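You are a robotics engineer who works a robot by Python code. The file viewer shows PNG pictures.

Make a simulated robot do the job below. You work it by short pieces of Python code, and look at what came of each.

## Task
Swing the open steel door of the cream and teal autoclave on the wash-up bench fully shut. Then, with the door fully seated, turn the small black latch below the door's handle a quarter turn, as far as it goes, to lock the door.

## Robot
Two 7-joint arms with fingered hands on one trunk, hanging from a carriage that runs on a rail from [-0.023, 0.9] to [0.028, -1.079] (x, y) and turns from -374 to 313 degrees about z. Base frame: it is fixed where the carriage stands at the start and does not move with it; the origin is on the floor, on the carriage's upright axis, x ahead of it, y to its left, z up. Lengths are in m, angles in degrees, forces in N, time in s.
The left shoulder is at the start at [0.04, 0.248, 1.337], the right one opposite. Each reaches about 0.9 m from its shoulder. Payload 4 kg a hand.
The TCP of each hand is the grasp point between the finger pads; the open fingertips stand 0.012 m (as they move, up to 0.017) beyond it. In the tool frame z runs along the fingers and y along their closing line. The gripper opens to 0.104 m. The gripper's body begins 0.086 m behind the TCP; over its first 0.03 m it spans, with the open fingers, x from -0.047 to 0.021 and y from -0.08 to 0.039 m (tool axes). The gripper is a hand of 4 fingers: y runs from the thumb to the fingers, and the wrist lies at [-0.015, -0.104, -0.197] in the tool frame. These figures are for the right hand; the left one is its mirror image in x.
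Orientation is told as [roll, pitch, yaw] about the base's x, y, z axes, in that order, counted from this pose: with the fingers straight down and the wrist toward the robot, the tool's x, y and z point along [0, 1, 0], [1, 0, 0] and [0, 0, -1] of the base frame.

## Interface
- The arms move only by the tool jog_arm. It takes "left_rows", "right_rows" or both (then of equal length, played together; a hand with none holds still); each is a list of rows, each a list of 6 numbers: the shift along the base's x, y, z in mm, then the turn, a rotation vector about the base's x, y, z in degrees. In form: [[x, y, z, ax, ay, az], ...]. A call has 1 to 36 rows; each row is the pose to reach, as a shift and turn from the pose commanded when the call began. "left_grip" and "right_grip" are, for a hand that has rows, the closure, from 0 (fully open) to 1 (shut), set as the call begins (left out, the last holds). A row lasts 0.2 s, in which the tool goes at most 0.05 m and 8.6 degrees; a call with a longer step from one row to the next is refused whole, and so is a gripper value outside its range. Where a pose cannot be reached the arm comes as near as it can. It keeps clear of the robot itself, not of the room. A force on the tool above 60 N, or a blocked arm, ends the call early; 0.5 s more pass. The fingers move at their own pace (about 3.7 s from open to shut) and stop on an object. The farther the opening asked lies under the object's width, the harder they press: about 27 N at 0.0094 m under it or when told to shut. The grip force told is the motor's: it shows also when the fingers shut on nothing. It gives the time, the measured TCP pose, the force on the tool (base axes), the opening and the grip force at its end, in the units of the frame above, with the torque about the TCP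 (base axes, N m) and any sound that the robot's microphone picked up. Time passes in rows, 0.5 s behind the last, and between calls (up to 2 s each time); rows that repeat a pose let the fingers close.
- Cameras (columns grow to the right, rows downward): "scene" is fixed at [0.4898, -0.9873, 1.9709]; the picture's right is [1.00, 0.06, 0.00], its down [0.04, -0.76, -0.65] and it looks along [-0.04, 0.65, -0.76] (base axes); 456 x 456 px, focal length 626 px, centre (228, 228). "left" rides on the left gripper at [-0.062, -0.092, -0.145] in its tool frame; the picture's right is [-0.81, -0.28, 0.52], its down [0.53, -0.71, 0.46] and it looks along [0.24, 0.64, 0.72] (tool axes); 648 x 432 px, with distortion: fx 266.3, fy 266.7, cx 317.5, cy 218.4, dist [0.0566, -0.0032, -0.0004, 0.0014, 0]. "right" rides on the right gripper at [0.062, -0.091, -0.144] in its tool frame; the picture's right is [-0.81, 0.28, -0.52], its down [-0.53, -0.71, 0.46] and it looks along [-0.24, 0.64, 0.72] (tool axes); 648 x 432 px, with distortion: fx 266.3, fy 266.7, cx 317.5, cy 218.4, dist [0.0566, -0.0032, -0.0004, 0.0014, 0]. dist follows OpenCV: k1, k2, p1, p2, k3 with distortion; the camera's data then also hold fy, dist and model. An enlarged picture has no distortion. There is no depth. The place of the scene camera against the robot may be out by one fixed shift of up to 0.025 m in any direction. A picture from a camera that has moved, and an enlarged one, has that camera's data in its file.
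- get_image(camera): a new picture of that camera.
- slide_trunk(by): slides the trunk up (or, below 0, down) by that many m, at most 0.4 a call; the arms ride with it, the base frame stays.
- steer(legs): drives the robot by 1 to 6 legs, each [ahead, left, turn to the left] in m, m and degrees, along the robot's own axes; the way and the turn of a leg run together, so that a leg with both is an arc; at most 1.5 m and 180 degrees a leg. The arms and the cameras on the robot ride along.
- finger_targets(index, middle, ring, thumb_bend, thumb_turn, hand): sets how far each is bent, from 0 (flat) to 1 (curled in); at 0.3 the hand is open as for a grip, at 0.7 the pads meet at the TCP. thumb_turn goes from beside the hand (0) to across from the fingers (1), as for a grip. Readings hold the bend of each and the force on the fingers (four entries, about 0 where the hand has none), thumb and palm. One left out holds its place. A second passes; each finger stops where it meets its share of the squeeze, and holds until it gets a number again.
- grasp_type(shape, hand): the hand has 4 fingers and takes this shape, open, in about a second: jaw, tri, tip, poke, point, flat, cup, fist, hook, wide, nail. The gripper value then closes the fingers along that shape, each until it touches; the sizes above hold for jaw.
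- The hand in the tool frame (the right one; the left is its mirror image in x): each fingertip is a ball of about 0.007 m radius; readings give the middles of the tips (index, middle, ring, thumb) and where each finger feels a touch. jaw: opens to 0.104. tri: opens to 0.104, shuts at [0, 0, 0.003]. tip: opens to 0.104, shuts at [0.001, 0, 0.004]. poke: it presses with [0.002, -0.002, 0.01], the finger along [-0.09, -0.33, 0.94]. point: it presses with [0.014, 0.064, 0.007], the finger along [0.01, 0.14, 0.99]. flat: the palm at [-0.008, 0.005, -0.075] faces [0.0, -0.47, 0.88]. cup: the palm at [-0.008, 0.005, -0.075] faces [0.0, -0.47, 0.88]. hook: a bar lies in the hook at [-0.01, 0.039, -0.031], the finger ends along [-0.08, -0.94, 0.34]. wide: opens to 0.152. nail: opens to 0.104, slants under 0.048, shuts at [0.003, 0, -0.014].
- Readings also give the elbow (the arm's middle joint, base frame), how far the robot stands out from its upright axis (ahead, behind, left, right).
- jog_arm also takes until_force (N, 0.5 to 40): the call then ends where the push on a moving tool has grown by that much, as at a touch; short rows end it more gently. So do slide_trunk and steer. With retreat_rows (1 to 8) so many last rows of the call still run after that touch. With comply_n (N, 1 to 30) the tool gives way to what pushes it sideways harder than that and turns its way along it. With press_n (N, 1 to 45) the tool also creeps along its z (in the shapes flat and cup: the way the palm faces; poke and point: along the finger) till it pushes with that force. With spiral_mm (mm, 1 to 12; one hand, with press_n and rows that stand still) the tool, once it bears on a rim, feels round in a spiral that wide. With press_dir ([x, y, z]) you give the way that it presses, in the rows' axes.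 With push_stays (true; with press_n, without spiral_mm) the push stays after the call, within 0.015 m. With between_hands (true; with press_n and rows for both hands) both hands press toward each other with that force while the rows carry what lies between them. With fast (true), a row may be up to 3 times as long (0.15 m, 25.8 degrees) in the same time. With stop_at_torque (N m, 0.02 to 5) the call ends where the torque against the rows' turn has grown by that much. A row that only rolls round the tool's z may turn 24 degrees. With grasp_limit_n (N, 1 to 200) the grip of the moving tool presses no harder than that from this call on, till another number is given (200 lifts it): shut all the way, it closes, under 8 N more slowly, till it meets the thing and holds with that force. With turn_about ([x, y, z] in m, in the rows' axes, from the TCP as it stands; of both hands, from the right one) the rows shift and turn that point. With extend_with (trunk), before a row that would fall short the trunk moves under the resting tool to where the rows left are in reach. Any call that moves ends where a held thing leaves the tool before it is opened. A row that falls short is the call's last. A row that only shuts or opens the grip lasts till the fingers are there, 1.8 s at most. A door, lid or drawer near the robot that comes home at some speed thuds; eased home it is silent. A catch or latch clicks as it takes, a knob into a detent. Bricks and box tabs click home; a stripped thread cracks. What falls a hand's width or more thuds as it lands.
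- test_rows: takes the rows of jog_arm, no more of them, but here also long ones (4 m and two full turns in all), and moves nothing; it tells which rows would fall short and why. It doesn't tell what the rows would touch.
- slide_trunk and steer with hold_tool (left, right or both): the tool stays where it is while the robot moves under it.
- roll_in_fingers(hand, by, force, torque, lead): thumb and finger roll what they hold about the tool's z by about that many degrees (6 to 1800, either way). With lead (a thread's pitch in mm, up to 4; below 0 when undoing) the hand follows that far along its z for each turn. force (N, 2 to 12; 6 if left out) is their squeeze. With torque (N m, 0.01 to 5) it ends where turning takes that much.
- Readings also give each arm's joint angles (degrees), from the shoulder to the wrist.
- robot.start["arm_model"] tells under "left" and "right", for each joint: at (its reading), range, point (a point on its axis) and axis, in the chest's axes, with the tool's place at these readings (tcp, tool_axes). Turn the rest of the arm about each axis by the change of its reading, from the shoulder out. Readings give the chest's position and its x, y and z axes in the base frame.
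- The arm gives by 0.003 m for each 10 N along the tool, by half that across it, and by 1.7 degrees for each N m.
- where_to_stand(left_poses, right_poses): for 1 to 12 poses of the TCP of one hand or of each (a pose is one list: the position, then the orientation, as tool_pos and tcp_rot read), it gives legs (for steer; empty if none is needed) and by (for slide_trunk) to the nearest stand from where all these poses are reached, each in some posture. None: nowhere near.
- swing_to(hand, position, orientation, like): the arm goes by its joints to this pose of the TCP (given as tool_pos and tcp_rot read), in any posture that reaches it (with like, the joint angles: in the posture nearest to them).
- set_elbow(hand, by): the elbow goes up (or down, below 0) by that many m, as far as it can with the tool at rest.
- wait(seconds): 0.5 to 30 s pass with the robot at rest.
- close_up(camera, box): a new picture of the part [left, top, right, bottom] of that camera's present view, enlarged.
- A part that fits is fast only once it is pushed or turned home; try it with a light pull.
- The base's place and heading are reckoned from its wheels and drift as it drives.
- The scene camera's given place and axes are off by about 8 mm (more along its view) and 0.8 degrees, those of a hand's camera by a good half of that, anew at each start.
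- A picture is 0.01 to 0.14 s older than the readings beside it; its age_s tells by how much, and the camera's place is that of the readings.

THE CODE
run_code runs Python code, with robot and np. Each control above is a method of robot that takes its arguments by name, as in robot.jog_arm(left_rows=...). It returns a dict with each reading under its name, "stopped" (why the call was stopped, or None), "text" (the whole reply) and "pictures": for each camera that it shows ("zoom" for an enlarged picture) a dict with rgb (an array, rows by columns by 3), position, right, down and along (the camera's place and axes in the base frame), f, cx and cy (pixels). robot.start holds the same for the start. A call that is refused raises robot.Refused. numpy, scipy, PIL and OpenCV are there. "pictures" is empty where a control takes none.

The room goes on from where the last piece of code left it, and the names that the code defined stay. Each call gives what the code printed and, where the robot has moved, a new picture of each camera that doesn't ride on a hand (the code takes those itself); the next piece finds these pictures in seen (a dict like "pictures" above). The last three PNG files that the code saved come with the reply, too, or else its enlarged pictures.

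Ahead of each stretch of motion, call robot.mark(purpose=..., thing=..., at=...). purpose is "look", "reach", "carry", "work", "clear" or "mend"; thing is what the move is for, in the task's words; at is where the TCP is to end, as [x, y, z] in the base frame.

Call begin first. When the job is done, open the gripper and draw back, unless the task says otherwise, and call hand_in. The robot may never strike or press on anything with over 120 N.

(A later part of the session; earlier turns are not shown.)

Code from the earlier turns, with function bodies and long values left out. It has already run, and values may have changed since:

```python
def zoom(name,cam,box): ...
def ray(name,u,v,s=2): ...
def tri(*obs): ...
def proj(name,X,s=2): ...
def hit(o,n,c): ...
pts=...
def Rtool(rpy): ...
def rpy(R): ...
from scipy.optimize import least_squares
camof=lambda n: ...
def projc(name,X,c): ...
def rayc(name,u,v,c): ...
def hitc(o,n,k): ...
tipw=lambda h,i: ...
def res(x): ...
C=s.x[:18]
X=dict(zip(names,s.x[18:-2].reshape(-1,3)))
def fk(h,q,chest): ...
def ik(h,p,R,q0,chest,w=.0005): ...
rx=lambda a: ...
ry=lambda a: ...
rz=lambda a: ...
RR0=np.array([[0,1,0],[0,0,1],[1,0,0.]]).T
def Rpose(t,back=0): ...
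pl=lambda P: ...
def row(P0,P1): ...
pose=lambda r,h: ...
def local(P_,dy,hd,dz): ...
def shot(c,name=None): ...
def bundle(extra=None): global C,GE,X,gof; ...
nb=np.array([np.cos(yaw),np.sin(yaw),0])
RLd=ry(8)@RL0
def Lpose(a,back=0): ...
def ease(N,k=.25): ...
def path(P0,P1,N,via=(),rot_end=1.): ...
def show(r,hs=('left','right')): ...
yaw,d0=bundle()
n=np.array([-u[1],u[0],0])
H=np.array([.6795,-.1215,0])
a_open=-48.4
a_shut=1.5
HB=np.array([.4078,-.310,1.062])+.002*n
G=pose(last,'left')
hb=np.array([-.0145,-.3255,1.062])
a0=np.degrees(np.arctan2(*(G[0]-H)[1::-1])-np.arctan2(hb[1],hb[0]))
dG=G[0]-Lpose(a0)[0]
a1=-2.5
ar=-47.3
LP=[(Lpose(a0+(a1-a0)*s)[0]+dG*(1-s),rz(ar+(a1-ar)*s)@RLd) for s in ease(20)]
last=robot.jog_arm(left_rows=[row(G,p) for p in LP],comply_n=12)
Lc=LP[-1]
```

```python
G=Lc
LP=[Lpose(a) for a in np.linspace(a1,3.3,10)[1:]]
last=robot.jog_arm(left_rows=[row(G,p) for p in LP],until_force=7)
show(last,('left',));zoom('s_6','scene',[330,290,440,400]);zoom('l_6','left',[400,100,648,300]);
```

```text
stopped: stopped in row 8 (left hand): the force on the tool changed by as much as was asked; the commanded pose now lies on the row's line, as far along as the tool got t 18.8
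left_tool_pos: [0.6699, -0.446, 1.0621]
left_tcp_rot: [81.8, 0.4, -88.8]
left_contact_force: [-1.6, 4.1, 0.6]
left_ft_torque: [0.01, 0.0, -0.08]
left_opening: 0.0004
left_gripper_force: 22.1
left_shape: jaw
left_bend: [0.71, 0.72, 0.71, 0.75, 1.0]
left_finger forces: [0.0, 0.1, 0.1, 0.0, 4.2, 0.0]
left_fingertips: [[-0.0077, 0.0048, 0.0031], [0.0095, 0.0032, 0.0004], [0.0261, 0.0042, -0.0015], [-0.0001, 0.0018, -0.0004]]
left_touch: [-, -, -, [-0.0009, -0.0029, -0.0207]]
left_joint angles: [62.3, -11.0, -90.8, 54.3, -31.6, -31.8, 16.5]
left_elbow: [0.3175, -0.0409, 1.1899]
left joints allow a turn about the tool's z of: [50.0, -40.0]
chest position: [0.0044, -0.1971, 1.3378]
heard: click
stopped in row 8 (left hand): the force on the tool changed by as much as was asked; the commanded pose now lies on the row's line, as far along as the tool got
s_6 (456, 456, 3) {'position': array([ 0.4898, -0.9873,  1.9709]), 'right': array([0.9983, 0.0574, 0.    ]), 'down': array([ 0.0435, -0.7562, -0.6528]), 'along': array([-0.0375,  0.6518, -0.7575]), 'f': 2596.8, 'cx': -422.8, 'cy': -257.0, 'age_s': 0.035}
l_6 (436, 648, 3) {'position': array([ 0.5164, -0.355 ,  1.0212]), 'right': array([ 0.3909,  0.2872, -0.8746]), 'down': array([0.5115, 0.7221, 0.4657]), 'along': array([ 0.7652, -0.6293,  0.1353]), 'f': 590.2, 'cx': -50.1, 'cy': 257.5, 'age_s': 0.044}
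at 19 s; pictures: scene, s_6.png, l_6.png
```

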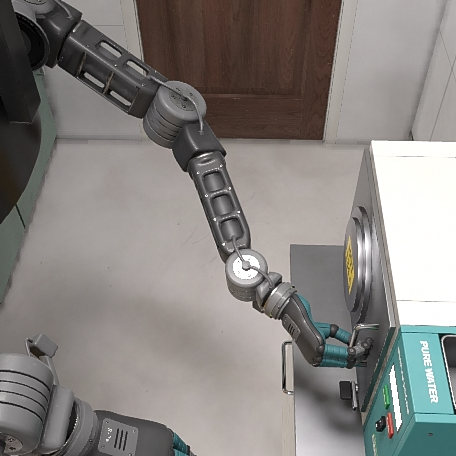

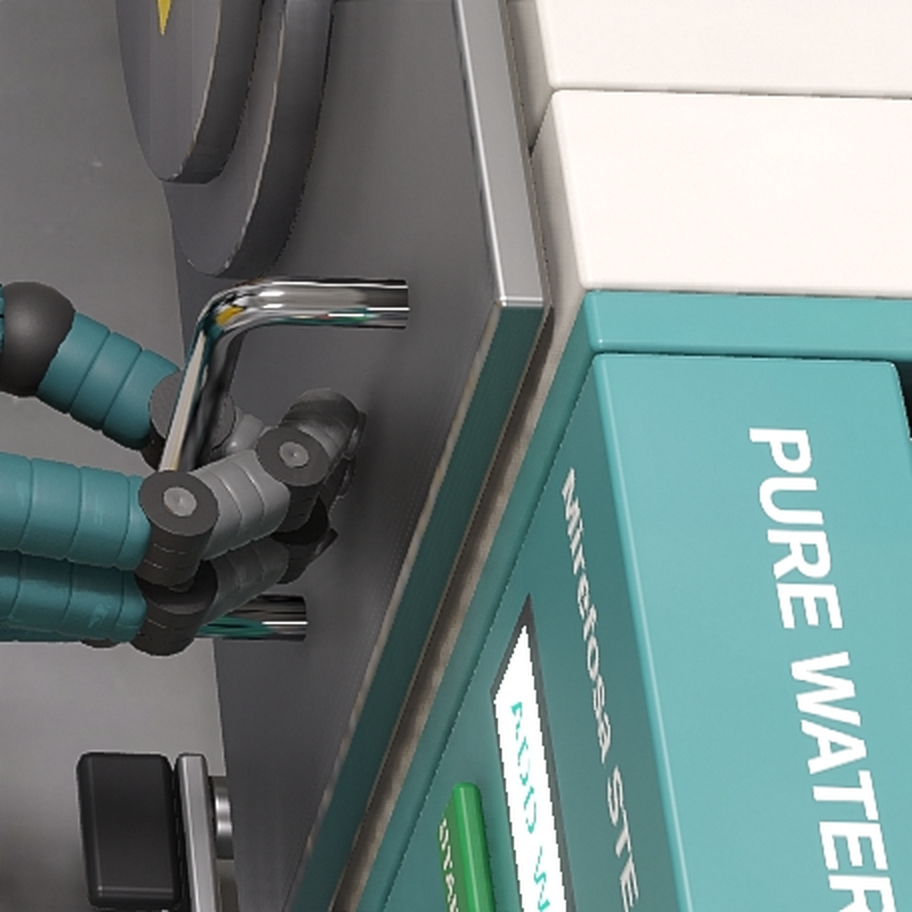

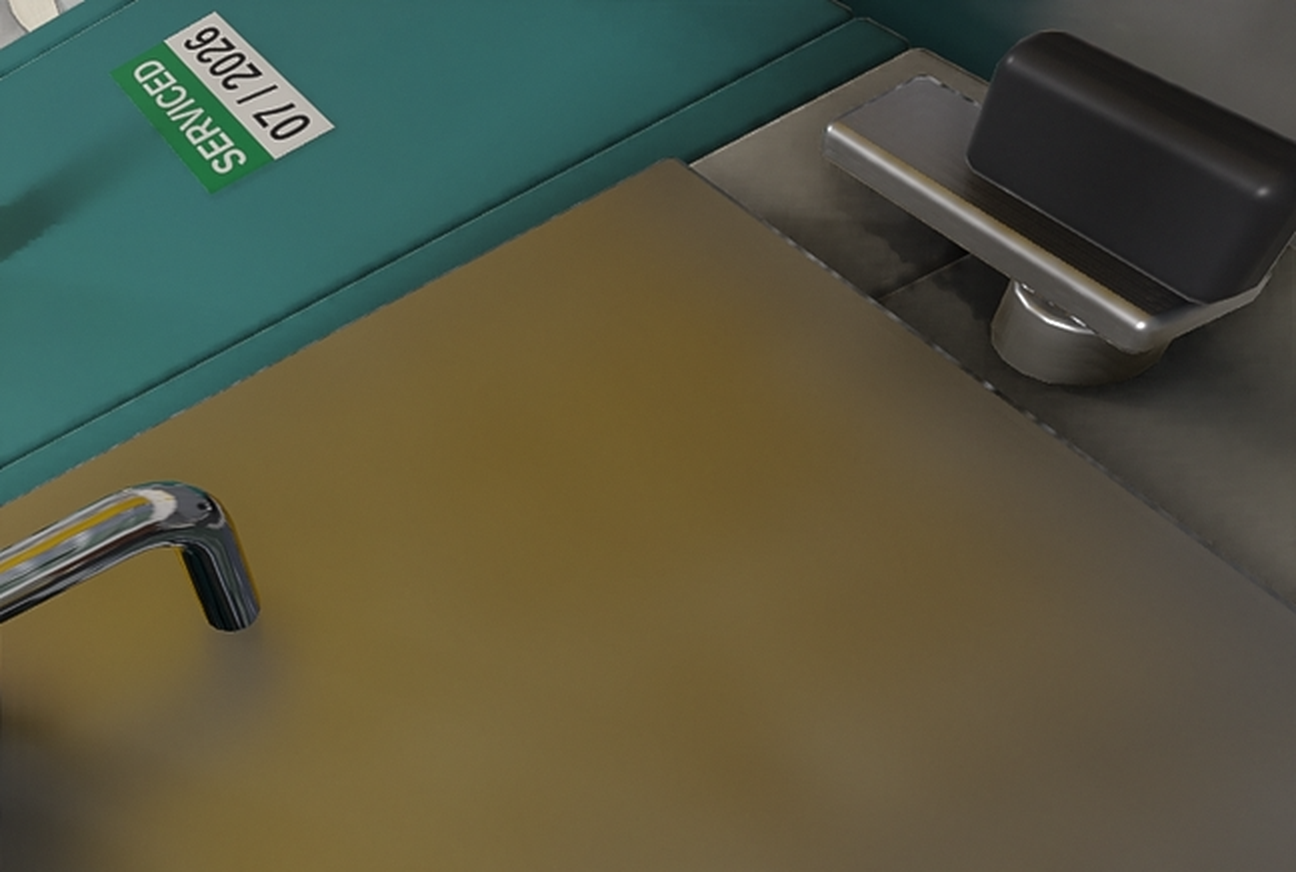

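```python
c=hitc(('s_6',500,303),[0,0,1],1.192);h0=X['door top hinge outer'];print('free outer corner',c,'from body front',c@nb-d0)
print('inner',hitc(('s_6',545,303),[0,0,1],1.192)@nb-d0)
last=robot.jog_arm(left_rows=[[0]*6]*3,press_n=8,press_dir=list(map(float,nb)),push_stays=True)
show(last,('left',));zoom('s_7','scene',[330,290,440,400]);zoom('s_7h','scene',[330,130,406,206]);zoom('l_7','left',[520,100,648,200]);
```

```text
free outer corner [ 0.6833 -0.4855  1.192 ] from body front -0.009529105565295182
inner -0.0019243756712297166
stopped: None t 19.5
left_tool_pos: [0.6703, -0.4463, 1.0621]
left_tcp_rot: [81.7, -0.1, -88.6]
left_contact_force: [-7.0, 6.5, 0.7]
left_mean force: [-4.42, 4.95, 0.35]
left_still pressing with: 8
left_ft_torque: [-0.03, -0.02, -0.15]
left_opening: 0.0008
left_gripper_force: 21.8
left_shape: jaw
left_bend: [0.71, 0.72, 0.71, 0.75, 1.0]
left_finger forces: [0.0, 0.1, 0.0, 0.0, 6.5, 0.1]
left_fingertips: [[-0.0077, 0.0048, 0.0031], [0.0105, 0.0018, 0.0001], [0.0261, 0.0042, -0.0015], [-0.0006, 0.0014, -0.0004]]
left_touch: [-, -, -, [-0.0003, -0.0024, -0.0197]]
left_joint angles: [62.1, -11.3, -90.5, 53.6, -32.5, -31.6, 17.2]
left_elbow: [0.3191, -0.0402, 1.1913]
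left joints allow a turn about the tool's z of: [50.0, -40.0]
chest position: [0.0031, -0.1964, 1.3368]
s_7 (456, 456, 3) {'position': array([ 0.4898, -0.9873,  1.9709]), 'right': array([0.9983, 0.0574, 0.    ]), 'down': array([ 0.0435, -0.7562, -0.6528]), 'along': array([-0.0375,  0.6518, -0.7575]), 'f': 2596.8, 'cx': -422.8, 'cy': -257.0, 'age_s': 0.051}
s_7h (456, 456, 3) {'position': array([ 0.4898, -0.9873,  1.9709]), 'right': array([0.9983, 0.0574, 0.    ]), 'down': array([ 0.0435, -0.7562, -0.6528]), 'along': array([-0.0375,  0.6518, -0.7575]), 'f': 3758.5, 'cx': -612.0, 'cy': 588.0, 'age_s': 0.051}
l_7 (436, 648, 3) {'position': array([ 0.5173, -0.3572,  1.0204]), 'right': array([ 0.3901,  0.2809, -0.8769]), 'down': array([0.5103, 0.7267, 0.4598]), 'along': array([ 0.7664, -0.6268,  0.1402]), 'f': 1203.7, 'cx': -775.9, 'cy': 513.0, 'age_s': 0.026}
at 20 s; pictures: scene, s_7.png, s_7h.png, l_7.png
```

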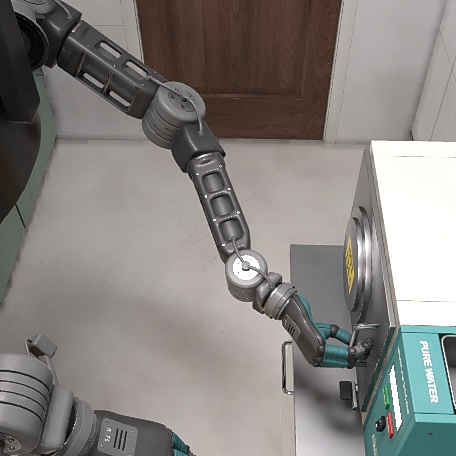

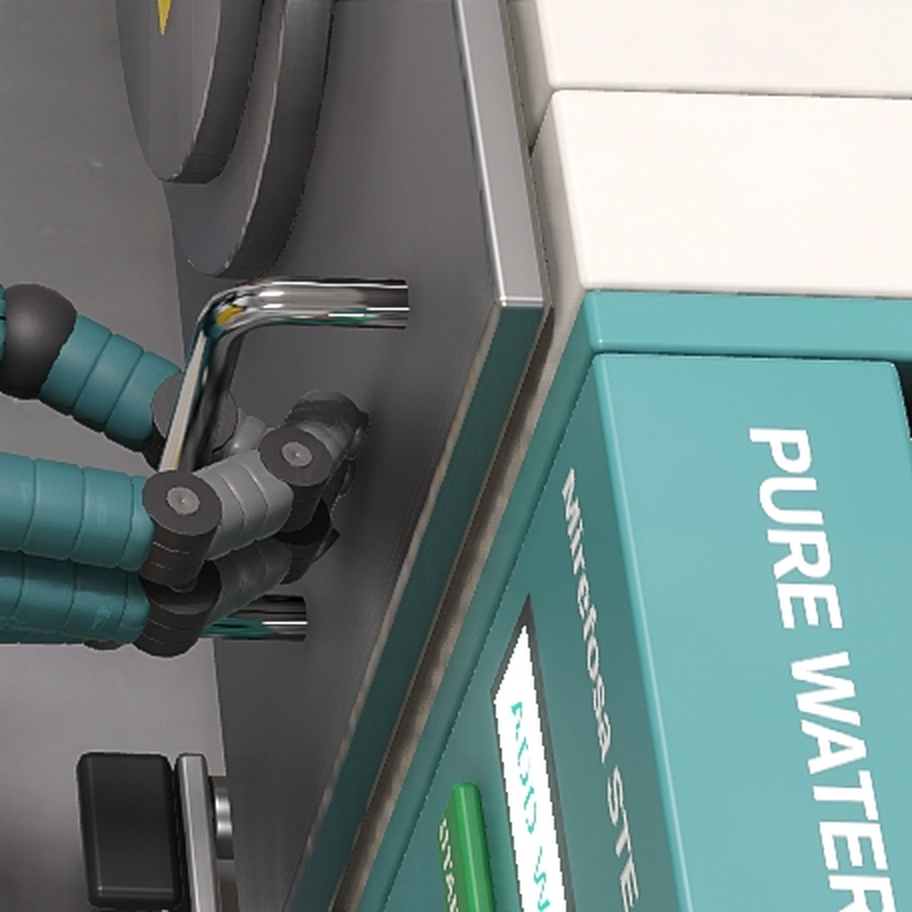

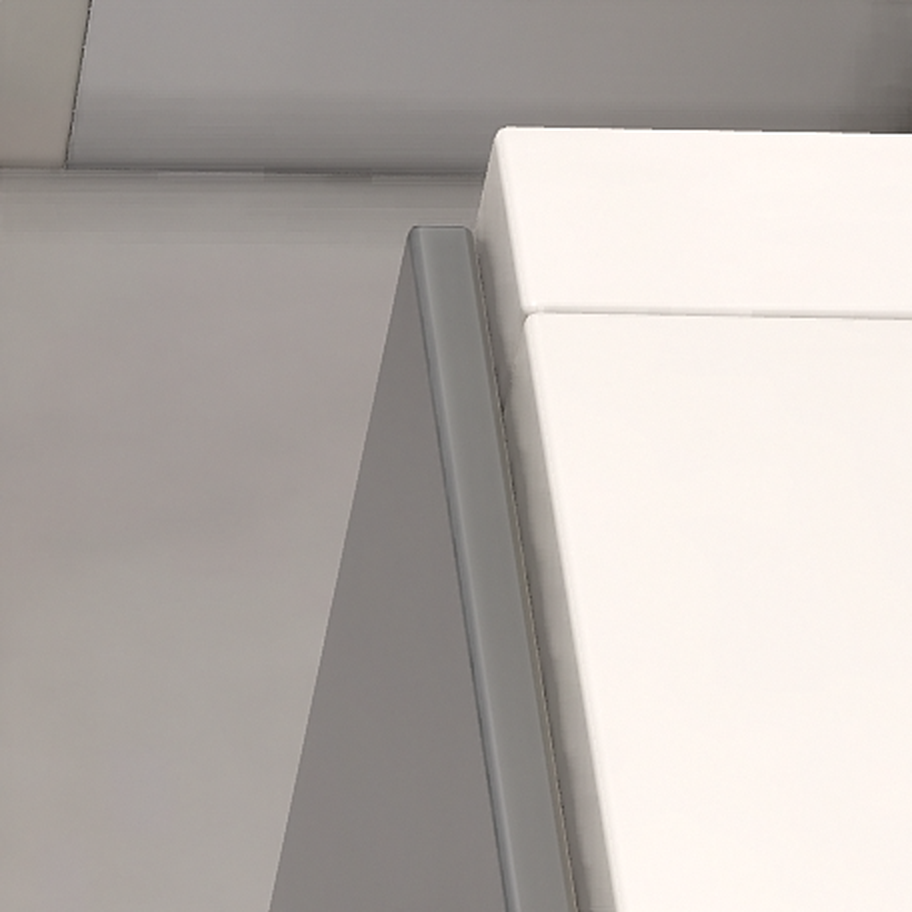

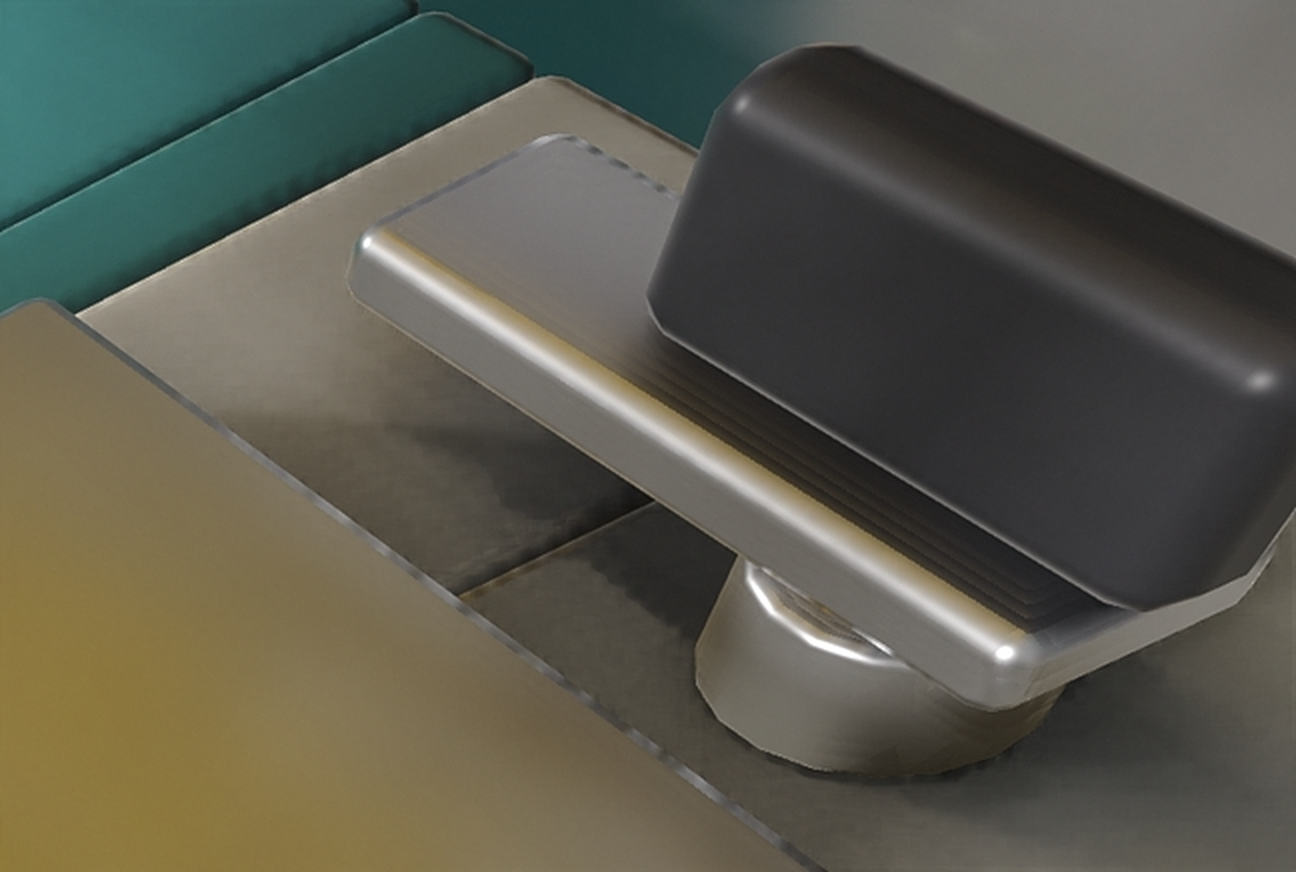

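```python
print('hinge end outer',hitc(('s_7h',411,228),[0,0,1],1.192)@nb-d0)
pts['wing outer left top']+=[('l_7',1260,381)];pts['wing outer right top']+=[('l_7',742,104)]
pts['tongue end top']+=[('l_7',356,265)];pts['tongue start top']+=[('l_7',997,680)]
pts['body bot right']+=[('l_7',540,72)];pts['teal seam bot']+=[('l_7',422,10)]
yaw,d0=bundle();nb=np.array([np.cos(yaw),np.sin(yaw),0]);a_shut=np.degrees(yaw);B=rz(a_shut)
b=lambda p:B.T@p
for k in ['wing outer left top','wing outer right top','tongue end top','tongue start top']:print(k,b(X[k]))
xt=b(X['tongue end top'])[0]-.003
print('tongue front corners',[b(hitc(('l_7',)+q,nb,xt)) for q in [(360,232),(555,128),(1020,662),(1265,570)]])
print('wing root',[b(hitc(('l_7',)+q,nb,xt)) for q in [(645,322),(1135,612)]])
ring=np.array([b(hitc(('l_7',)+q,nb,d0))[1:] for q in [(697,645),(698,680),(725,725),(800,765),(900,774),(1000,757),(1050,712)]])
s=least_squares(lambda x:np.linalg.norm(ring-x[:2],axis=1)-x[2],[*ring.mean(0)-[0,.005],.009]);print('boss',s.x)
print('boss scene',b(hitc(('s_latch',530,345),[0,0,1],.892)),b(hitc(('s_latch',530,464),[0,0,1],.884)))
print('wing scene',b(hitc(('s_latch',298,420),[0,0,1],.889)),b(hitc(('s_latch',436,420),[0,0,1],.89)))
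```

```text
hinge end outer -0.010239316502546059
22.81523228447612 [[ 0.0057 -0.0072  0.025   0.0067  0.0138  0.0002]
 [-0.0013 -0.0004 -0.0001 -0.0009  0.0005  0.0052]
 [-0.0021  0.001  -0.0104 -0.0092  0.0035  0.0042]] [-0.0006 -0.0004  0.    ] 1.5637895931528782 0.6811129826579951
door top free outer [ 0.4008 -0.3628  1.1925]
door top free inner [ 0.4066 -0.368   1.1921]
door top hinge outer [ 0.6755 -0.1188  1.1928]
door top hinge inner [ 0.6811 -0.1246  1.1925]
body top left [ 0.6844 -0.1134  1.2075]
body top left seam [ 0.6856 -0.1525  1.2075]
body top right seam [ 0.6935 -0.4517  1.2074]
body top right teal [ 0.6945 -0.4919  1.2072]
opening top right [ 0.6931 -0.4507  1.1695]
opening bot right [ 0.694  -0.4515  0.9342]
body bot right [ 0.6954 -0.4924  0.8609]
tongue end top [ 0.6782 -0.4712  0.8968]
tongue start top [ 0.6772 -0.4219  0.8964]
wing outer left top [ 0.6541 -0.4213  0.8927]
wing outer right top [ 0.655  -0.4527  0.8926]
speck [ 0.6556 -0.4439  0.8486]
teal seam bot [ 0.6957 -0.5042  0.8614]
bench seam [ 0.5765 -0.554   0.8488]
handle top foot [ 0.4298 -0.3356  1.1289]
handle bot foot [ 0.4299 -0.3354  1.0079]
speck1 [ 0.6874 -0.4048  0.8479]
wing outer left top [ 0.6424 -0.439   0.8927]
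wing outer right top [ 0.6424 -0.4704  0.8926]
tongue end top [ 0.6651 -0.4896  0.8968]
tongue start top [ 0.6654 -0.4402  0.8964]
tongue front corners [array([ 0.6621, -0.4897,  0.8971]), array([ 0.6621, -0.4901,  0.8826]), array([ 0.6621, -0.4391,  0.8975]), array([ 0.6621, -0.4379,  0.8847])]
wing root [array([ 0.6621, -0.472 ,  0.8916]), array([ 0.6621, -0.4389,  0.8911])]
boss [-0.4512  0.8885  0.009 ]
boss scene [ 0.6768 -0.4421  0.892 ] [ 0.6765 -0.4579  0.884 ]
wing scene [ 0.641  -0.4543  0.889 ] [ 0.6618 -0.454   0.89  ]
at 20 s; pictures: none, as the robot has not moved
```

```python
AX=np.array([.648,-.4505,.8885]);GP=np.array([.648,-.454,.8885]);RRd=rz(6)@ry(12)@RR0
def Rpose(t,back=0):
    return B@(AX+rx(-t)@(GP-AX)-[back,0,0]),B@rx(-t)@RRd
Rc=pose(last,'right');print(Rc[0],last['right_joint angles'])
RP=path(Rc,Rpose(0,.045),20,via=[[.44,-.66,1.10],[.52,-.46,.89]],rot_end=.9)
rows=[row(Rc,p) for p in RP]
for extra in ([],[Rpose(0)],[Rpose(t) for t in (0,15,30,45,60,75,90,105)],[Rpose(t) for t in (0,15,30,45,60,75,90,105)]+[Rpose(105,.12)]):
    print(robot.test_rows(right_rows=rows+[row(Rc,p) for p in extra])['text'])
q=np.array(last['right_joint angles']);ch=np.array(last['chest position'])
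for p in RP[3::4]+[Rpose(t) for t in (0,30,60,100)]:
    q,e=ik('right',*p,q,ch);print(q.round(),round(e,3),'elbow',fk('right',q,ch)[2][3].round(2),'wrist',p[0]+p[1]@[-.015,-.104,-.197],'cam',p[0]+p[1]@[.062,-.091,-.144])
```

```text
[ 0.3735 -0.7147  1.2188] [48.3, 128.6, -52.0, 124.1, 110.6, -42.0, 2.7]
every row is in reach
right fingertips at the last pose, as now bent (base frame): [[0.631, -0.43, 0.945], [0.634, -0.447, 0.946], [0.632, -0.464, 0.947], [0.606, -0.44, 0.831]]
every row is in reach
right fingertips at the last pose, as now bent (base frame): [[0.675, -0.429, 0.945], [0.679, -0.446, 0.946], [0.677, -0.463, 0.947], [0.651, -0.438, 0.831]]
every row is in reach
right fingertips at the last pose, as now bent (base frame): [[0.674, -0.38, 0.871], [0.677, -0.375, 0.887], [0.675, -0.369, 0.903], [0.653, -0.489, 0.909]]
every row is in reach
right fingertips at the last pose, as now bent (base frame): [[0.554, -0.383, 0.871], [0.557, -0.378, 0.887], [0.555, -0.373, 0.903], [0.533, -0.492, 0.909]]
[ 46. 127. -59. 129.  97. -24.  12.] 0.001 elbow [-0.07 -0.72  1.47] wrist [ 0.2613 -0.7116  1.3556] cam [ 0.2813 -0.6338  1.3061]
[ 20. 109. -62. 132. 137.  33. -44.] 0.002 elbow [ 0.03 -0.76  1.42] wrist [ 0.2613 -0.6398  1.1785] cam [ 0.2959 -0.56    1.142 ]
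[ 17.  70. -68. 108. 104.  54. -41.] 0.001 elbow [ 0.1  -0.74  1.21] wrist [ 0.298  -0.5545  0.9874] cam [ 0.3412 -0.4726  0.969 ]
[ 26.  38. -77.  66.  79.  74. -22.] 0.001 elbow [ 0.17 -0.62  1.09] wrist [ 0.3741 -0.4932  0.8371] cam [ 0.4181 -0.4098  0.8383]
[ 29.  32. -78.  56.  78.  73. -19.] 0.0 elbow [ 0.19 -0.59  1.09] wrist [ 0.4047 -0.4805  0.8277] cam [ 0.4486 -0.3969  0.8294]
[ 34.  25. -78.  42.  77.  72. -12.] 0.0 elbow [ 0.22 -0.55  1.09] wrist [ 0.4497 -0.4792  0.8277] cam [ 0.4936 -0.3957  0.8294]
[ 36.  33. -82.  53.  71.  62. -38.] 0.001 elbow [ 0.22 -0.59  1.11] wrist [ 0.4503 -0.5041  0.8563] cam [ 0.4946 -0.4308  0.8166]
[ 38.  39. -82.  64.  69.  47. -66.] 0.001 elbow [ 0.21 -0.63  1.13] wrist [ 0.4505 -0.5114  0.8935] cam [ 0.4956 -0.4676  0.8231]
[  37.   44.  -77.   76.   86.   25. -121.] 0.002 elbow [ 0.2  -0.65  1.14] wrist [ 0.45   -0.4912  0.9393] cam [ 0.4965 -0.5025  0.8579]
at 20 s; pictures: scene
```

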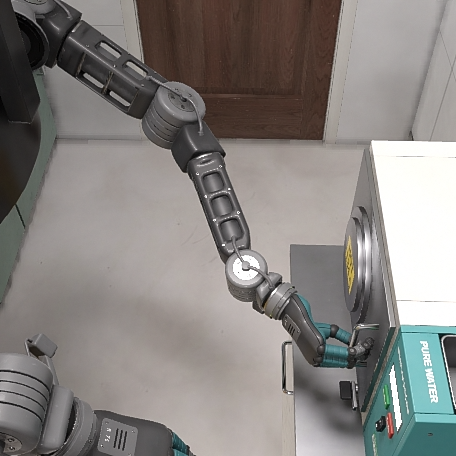

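```python
RP=path(Rc,Rpose(0,.04),20,via=[[.44,-.66,1.10],[.52,-.46,.90]],rot_end=.9)
robot.mark(purpose='reach',thing='small black latch',at=list(map(float,Rpose(0)[0])))
last=robot.jog_arm(right_rows=[row(Rc,p) for p in RP],right_grip=.74);Rc=RP[-1];print(Rc[0])
show(last);zoom('s_8','scene',[300,345,390,435]);zoom('r_8','right',[200,170,400,320]);zoom('l_8','left',[480,20,648,200]);
```

```text
[ 0.6202 -0.4372  0.8885]
stopped: None t 25.1
left_tool_pos: [0.6714, -0.4473, 1.0624]
left_tcp_rot: [81.7, -0.2, -88.7]
left_contact_force: [-9.7, 7.4, 1.3]
left_still pressing with: 8
left_ft_torque: [0.02, -0.08, -0.19]
left_opening: 0.0008
left_gripper_force: 22.5
left_shape: jaw
left_bend: [0.71, 0.72, 0.71, 0.75, 1.0]
left_finger forces: [0.0, 0.0, 0.0, 0.0, 7.6, 0.0]
left_fingertips: [[-0.0085, 0.0045, 0.0029], [0.0105, 0.0018, 0.0001], [0.0261, 0.0042, -0.0015], [-0.0006, 0.0014, -0.0004]]
left_touch: [-, -, -, [-0.0003, -0.0025, -0.0215]]
left_joint angles: [62.0, -11.4, -90.1, 53.6, -32.6, -31.3, 17.0]
left_elbow: [0.3184, -0.0403, 1.1886]
right_tool_pos: [0.6207, -0.4373, 0.8889]
right_tcp_rot: [1.1, -77.9, 6.8]
right_contact_force: [0.4, -0.7, 0.8]
right_ft_torque: [0.0, -0.05, 0.01]
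right_opening: 0.0267
right_gripper_force: 0.0
right_shape: jaw
right_bend: [0.6, 0.6, 0.6, 0.6, 1.0]
right_finger forces: [0.1, 0.1, 0.0, 0.0, 0.1, 0.1]
right_fingertips: [[0.0059, 0.0205, 0.004], [-0.0113, 0.0217, 0.0038], [-0.0273, 0.0208, 0.0004], [0.0005, -0.0214, 0.0031]]
right_joint angles: [48.5, 29.8, -117.0, 55.6, -71.5, -87.9, 162.6]
right_elbow: [0.2588, -0.5796, 1.1317]
right joints allow a turn about the tool's z of: [20.0, -130.0]
chest position: [0.0036, -0.1963, 1.3366]
s_8 (456, 456, 3) {'position': array([ 0.4898, -0.9873,  1.9709]), 'right': array([0.9983, 0.0574, 0.    ]), 'down': array([ 0.0435, -0.7562, -0.6528]), 'along': array([-0.0375,  0.6518, -0.7575]), 'f': 3173.9, 'cx': -364.8, 'cy': -592.8, 'age_s': 0.018}
r_8 (436, 648, 3) {'position': array([ 0.455 , -0.3968,  0.832 ]), 'right': array([-0.3347, -0.8651,  0.3735]), 'down': array([ 0.3653, -0.4845, -0.7948]), 'along': array([ 0.8687, -0.1295,  0.4782]), 'f': 780.2, 'cx': 374.3, 'cy': 141.3, 'age_s': 0.018}
l_8 (436, 648, 3) {'position': array([ 0.5177, -0.3571,  1.0203]), 'right': array([ 0.3904,  0.2796, -0.8772]), 'down': array([0.5119, 0.726 , 0.4592]), 'along': array([ 0.7652, -0.6283,  0.1403]), 'f': 675.2, 'cx': -150.7, 'cy': 479.2, 'age_s': 0.026}
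at 25 s; pictures: scene, s_8.png, r_8.png, l_8.png
```

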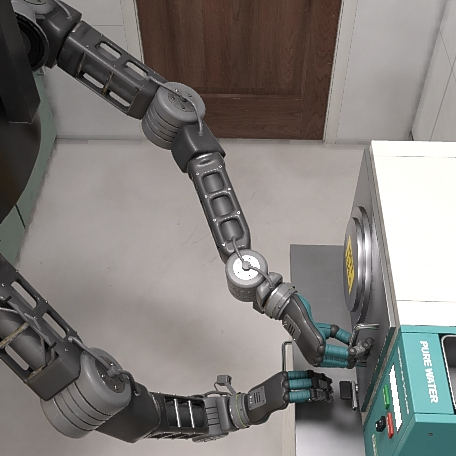

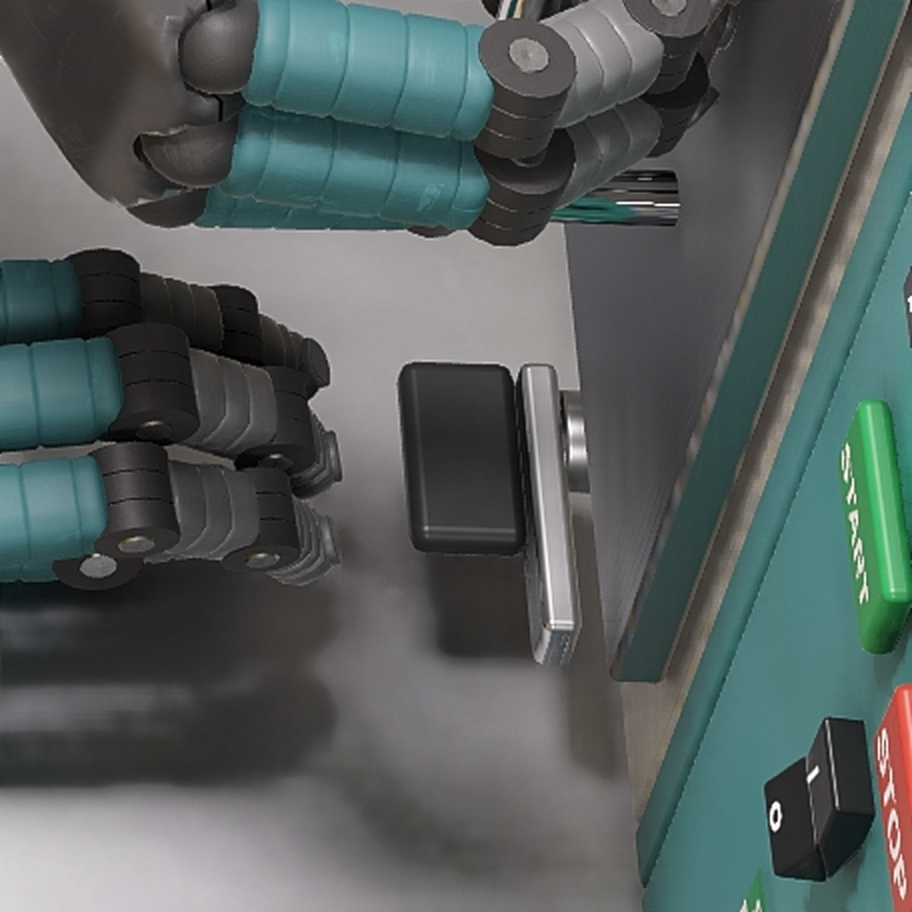

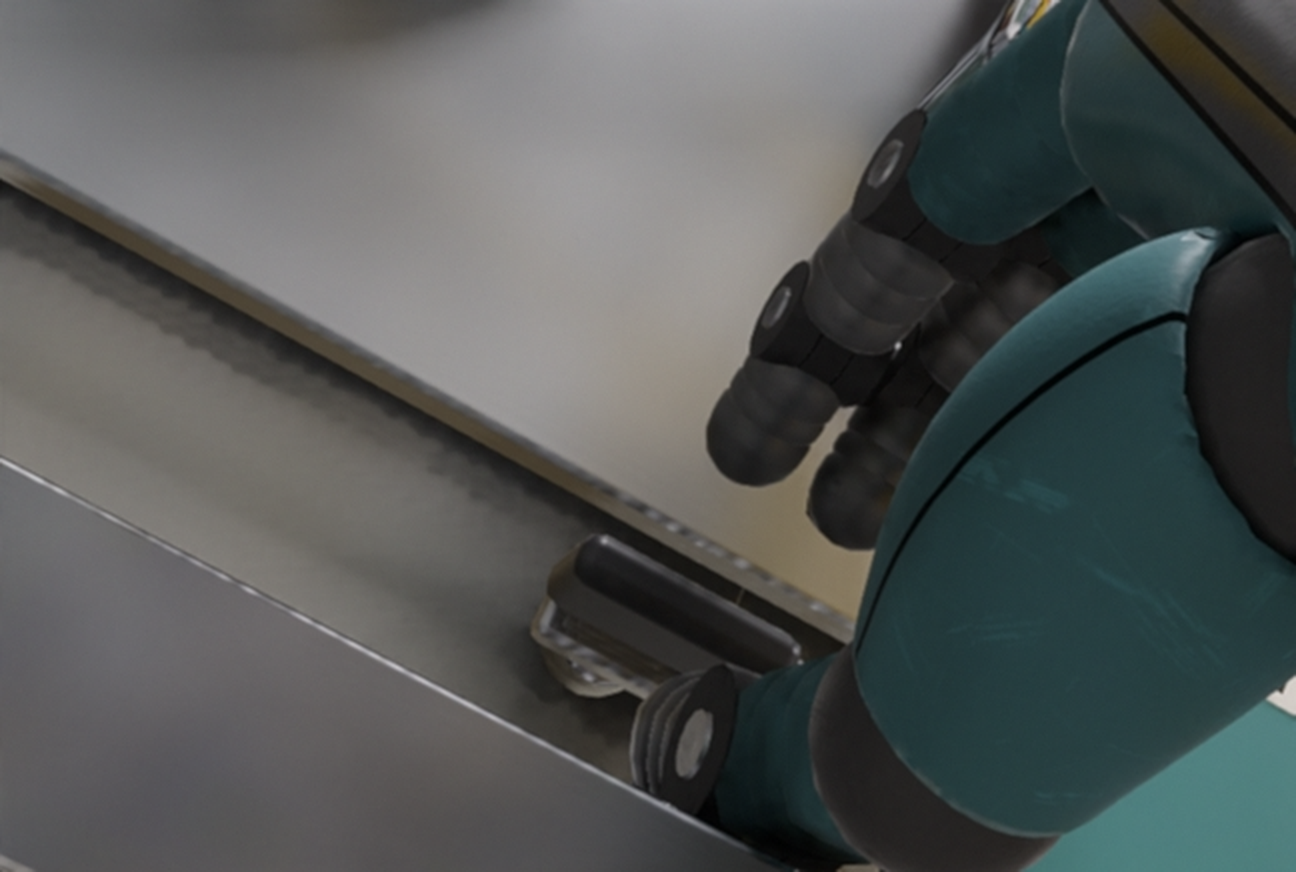

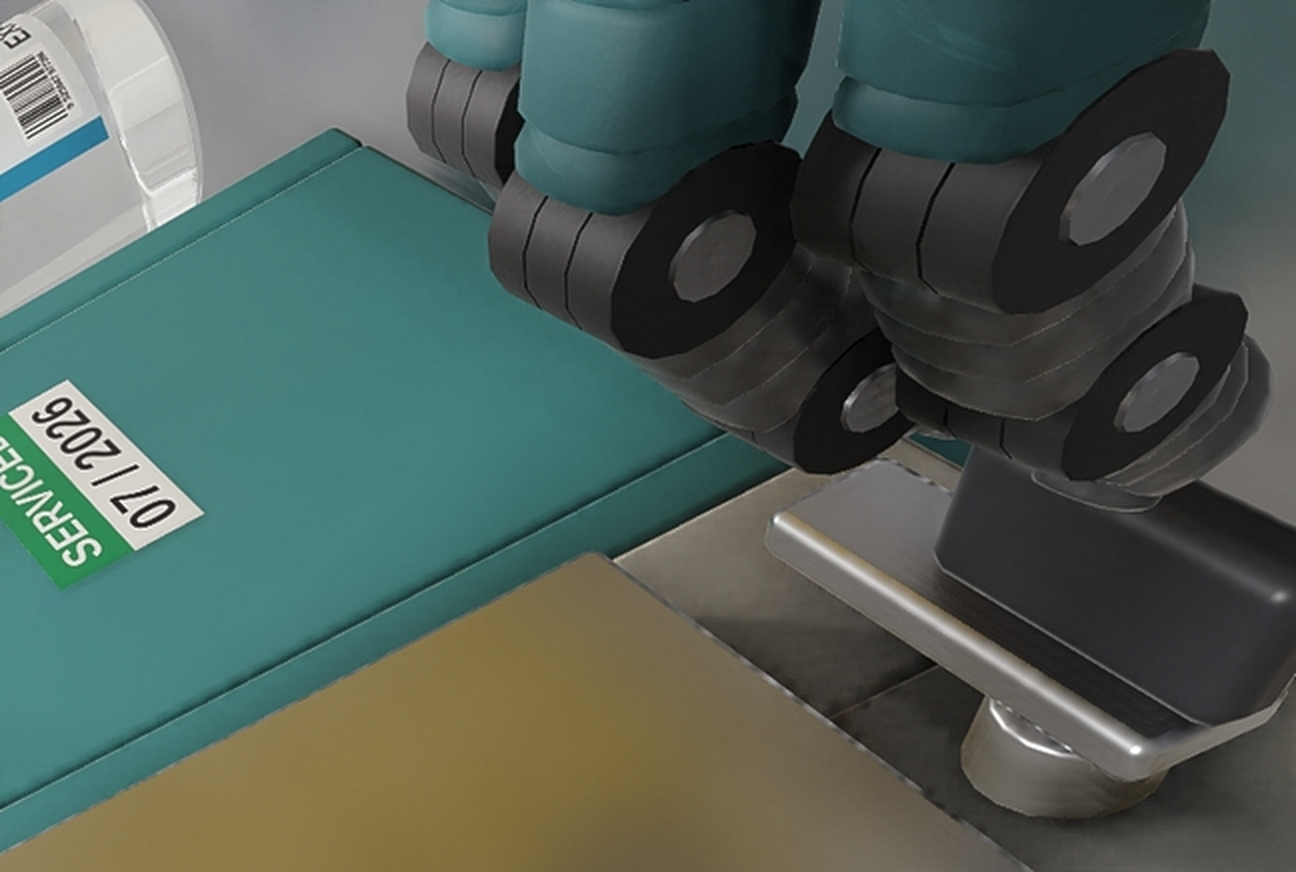

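```python
p,R=pose(last,'right')
tips=[p+R@t for t in last['right_fingertips']]
for t in tips:print(b(t),projc('s_8',t,C),projc('r_8',t,C))
for k in ['wing outer left top','wing outer right top']:print(k,projc('s_8',X[k],C),projc('r_8',X[k],C))
def tric(*obs):
    A=np.zeros((3,3));v=np.zeros(3)
    for o in obs:
        a,d=rayc(*o,C);M=np.eye(3)-np.outer(d,d);A+=M;v+=M@a
    return np.linalg.solve(A,v)
print('index seen',b(tric(('s_8',290,365),('r_8',757,437))),'middle seen',b(tric(('s_8',300,462),('r_8',856,503))))
print('wing front',b(hitc(('r_8',585,550),nb,.6415)),b(hitc(('r_8',797,666),nb,.6415)),b(hitc(('r_8',700,583),nb,.6415)),b(hitc(('r_8',672,630),nb,.6425)))
print(robot.test_rows(right_rows=[row(Rc,Rpose(t)) for t in (0,15,30,45,60,75,90,105,115)]+[row(Rc,Rpose(100,.12))])['text'])
```

```text
[ 0.6161 -0.4474  0.9081] [274.1771 367.3434] [766.6586 436.5822]
[ 0.618  -0.4645  0.9093] [292.0014 453.3934] [874.8644 496.1398]
[ 0.6163 -0.4808  0.909 ] [287.9606 539.7755] [983.391 553.419]
[ 0.607  -0.4537  0.8673] [202.4267 499.799 ] [708.0008 746.6857]
wing outer left top [407.5862 368.687 ] [603.3901 552.7627]
wing outer right top [420.7613 530.5768] [796.0568 659.1887]
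index seen [ 0.6188 -0.4469  0.9086] middle seen [ 0.6197 -0.4639  0.9074]
wing front [ 0.6415 -0.4364  0.8915] [ 0.6415 -0.4706  0.8915] [ 0.6415 -0.453   0.8953] [ 0.6425 -0.4523  0.8878]
every row is in reach
right fingertips at the last pose, as now bent (base frame): [[0.549, -0.418, 0.883], [0.55, -0.415, 0.899], [0.548, -0.411, 0.915], [0.541, -0.457, 0.897]]
at 25 s; pictures: scene
```

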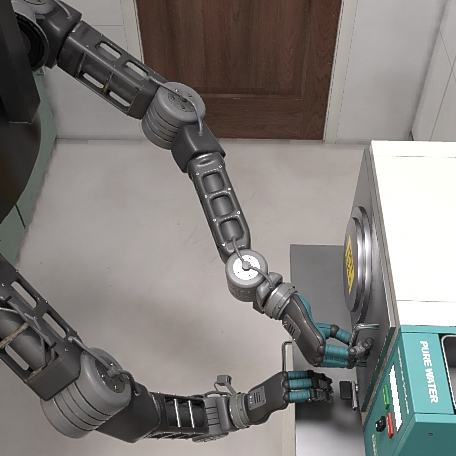

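```python
AX=np.array([.645,-.450,.8895]);GP=np.array([.645,-.4535,.8895])
G=Rpose(0)
last=robot.jog_arm(right_rows=[row(Rc,p) for p in path(Rc,G,6)],until_force=8);print(last['stopped'],last['right_contact_force'])
if last['stopped'] is None:
    Rc=G
    last=robot.jog_arm(right_rows=[[0]*6],right_grip=1.,grasp_limit_n=16)
show(last,('right',));zoom('s_9','scene',[300,345,390,435]);zoom('r_9','right',[200,170,400,320]);zoom('l_9','left',[480,20,648,200]);
```

```text
None [-0.4, -0.8, 1.0]
stopped: None t 29.1
right_tool_pos: [0.6595, -0.4373, 0.8904]
right_tcp_rot: [1.0, -78.1, 6.9]
right_contact_force: [0.7, 0.6, -0.5]
right_mean force: [0.14, -0.07, 0.53]
right_ft_torque: [-0.01, -0.11, 0.02]
right_opening: 0.0065
right_gripper_force: 16.3
right_shape: jaw
right_bend: [0.68, 0.65, 0.7, 0.69, 1.0]
right_finger forces: [10.1, 3.9, 0.1, 0.0, 14.2, 0.0]
right_fingertips: [[0.0057, 0.0092, 0.0046], [-0.0107, 0.0142, 0.0045], [-0.0277, 0.0065, -0.0004], [0.0002, -0.0075, 0.0034]]
right_touch: [[0.0043, 0.0058, 0.0059], [-0.0145, 0.0108, 0.011], -, [0.0, -0.0028, 0.0007]]
right_joint angles: [48.3, 24.5, -115.4, 44.5, -71.2, -83.6, 167.6]
right_elbow: [0.266, -0.5538, 1.1224]
right joints allow a turn about the tool's z of: [10.0, -140.0]
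chest position: [0.0039, -0.1966, 1.3366]
s_9 (456, 456, 3) {'position': array([ 0.4898, -0.9873,  1.9709]), 'right': array([0.9983, 0.0574, 0.    ]), 'down': array([ 0.0435, -0.7562, -0.6528]), 'along': array([-0.0375,  0.6518, -0.7575]), 'f': 3173.9, 'cx': -364.8, 'cy': -592.8, 'age_s': 0.024}
r_9 (436, 648, 3) {'position': array([ 0.4937, -0.3964,  0.8327]), 'right': array([-0.335 , -0.8651,  0.3734]), 'down': array([ 0.3694, -0.4851, -0.7926]), 'along': array([ 0.8668, -0.1276,  0.4821]), 'f': 780.2, 'cx': 374.3, 'cy': 141.3, 'age_s': 0.025}
l_9 (436, 648, 3) {'position': array([ 0.5177, -0.3569,  1.0203]), 'right': array([ 0.3905,  0.2792, -0.8773]), 'down': array([0.5121, 0.726 , 0.459 ]), 'along': array([ 0.765 , -0.6284,  0.1406]), 'f': 675.2, 'cx': -150.7, 'cy': 479.2, 'age_s': 0.033}
at 29 s; pictures: scene, s_9.png, r_9.png, l_9.png
```

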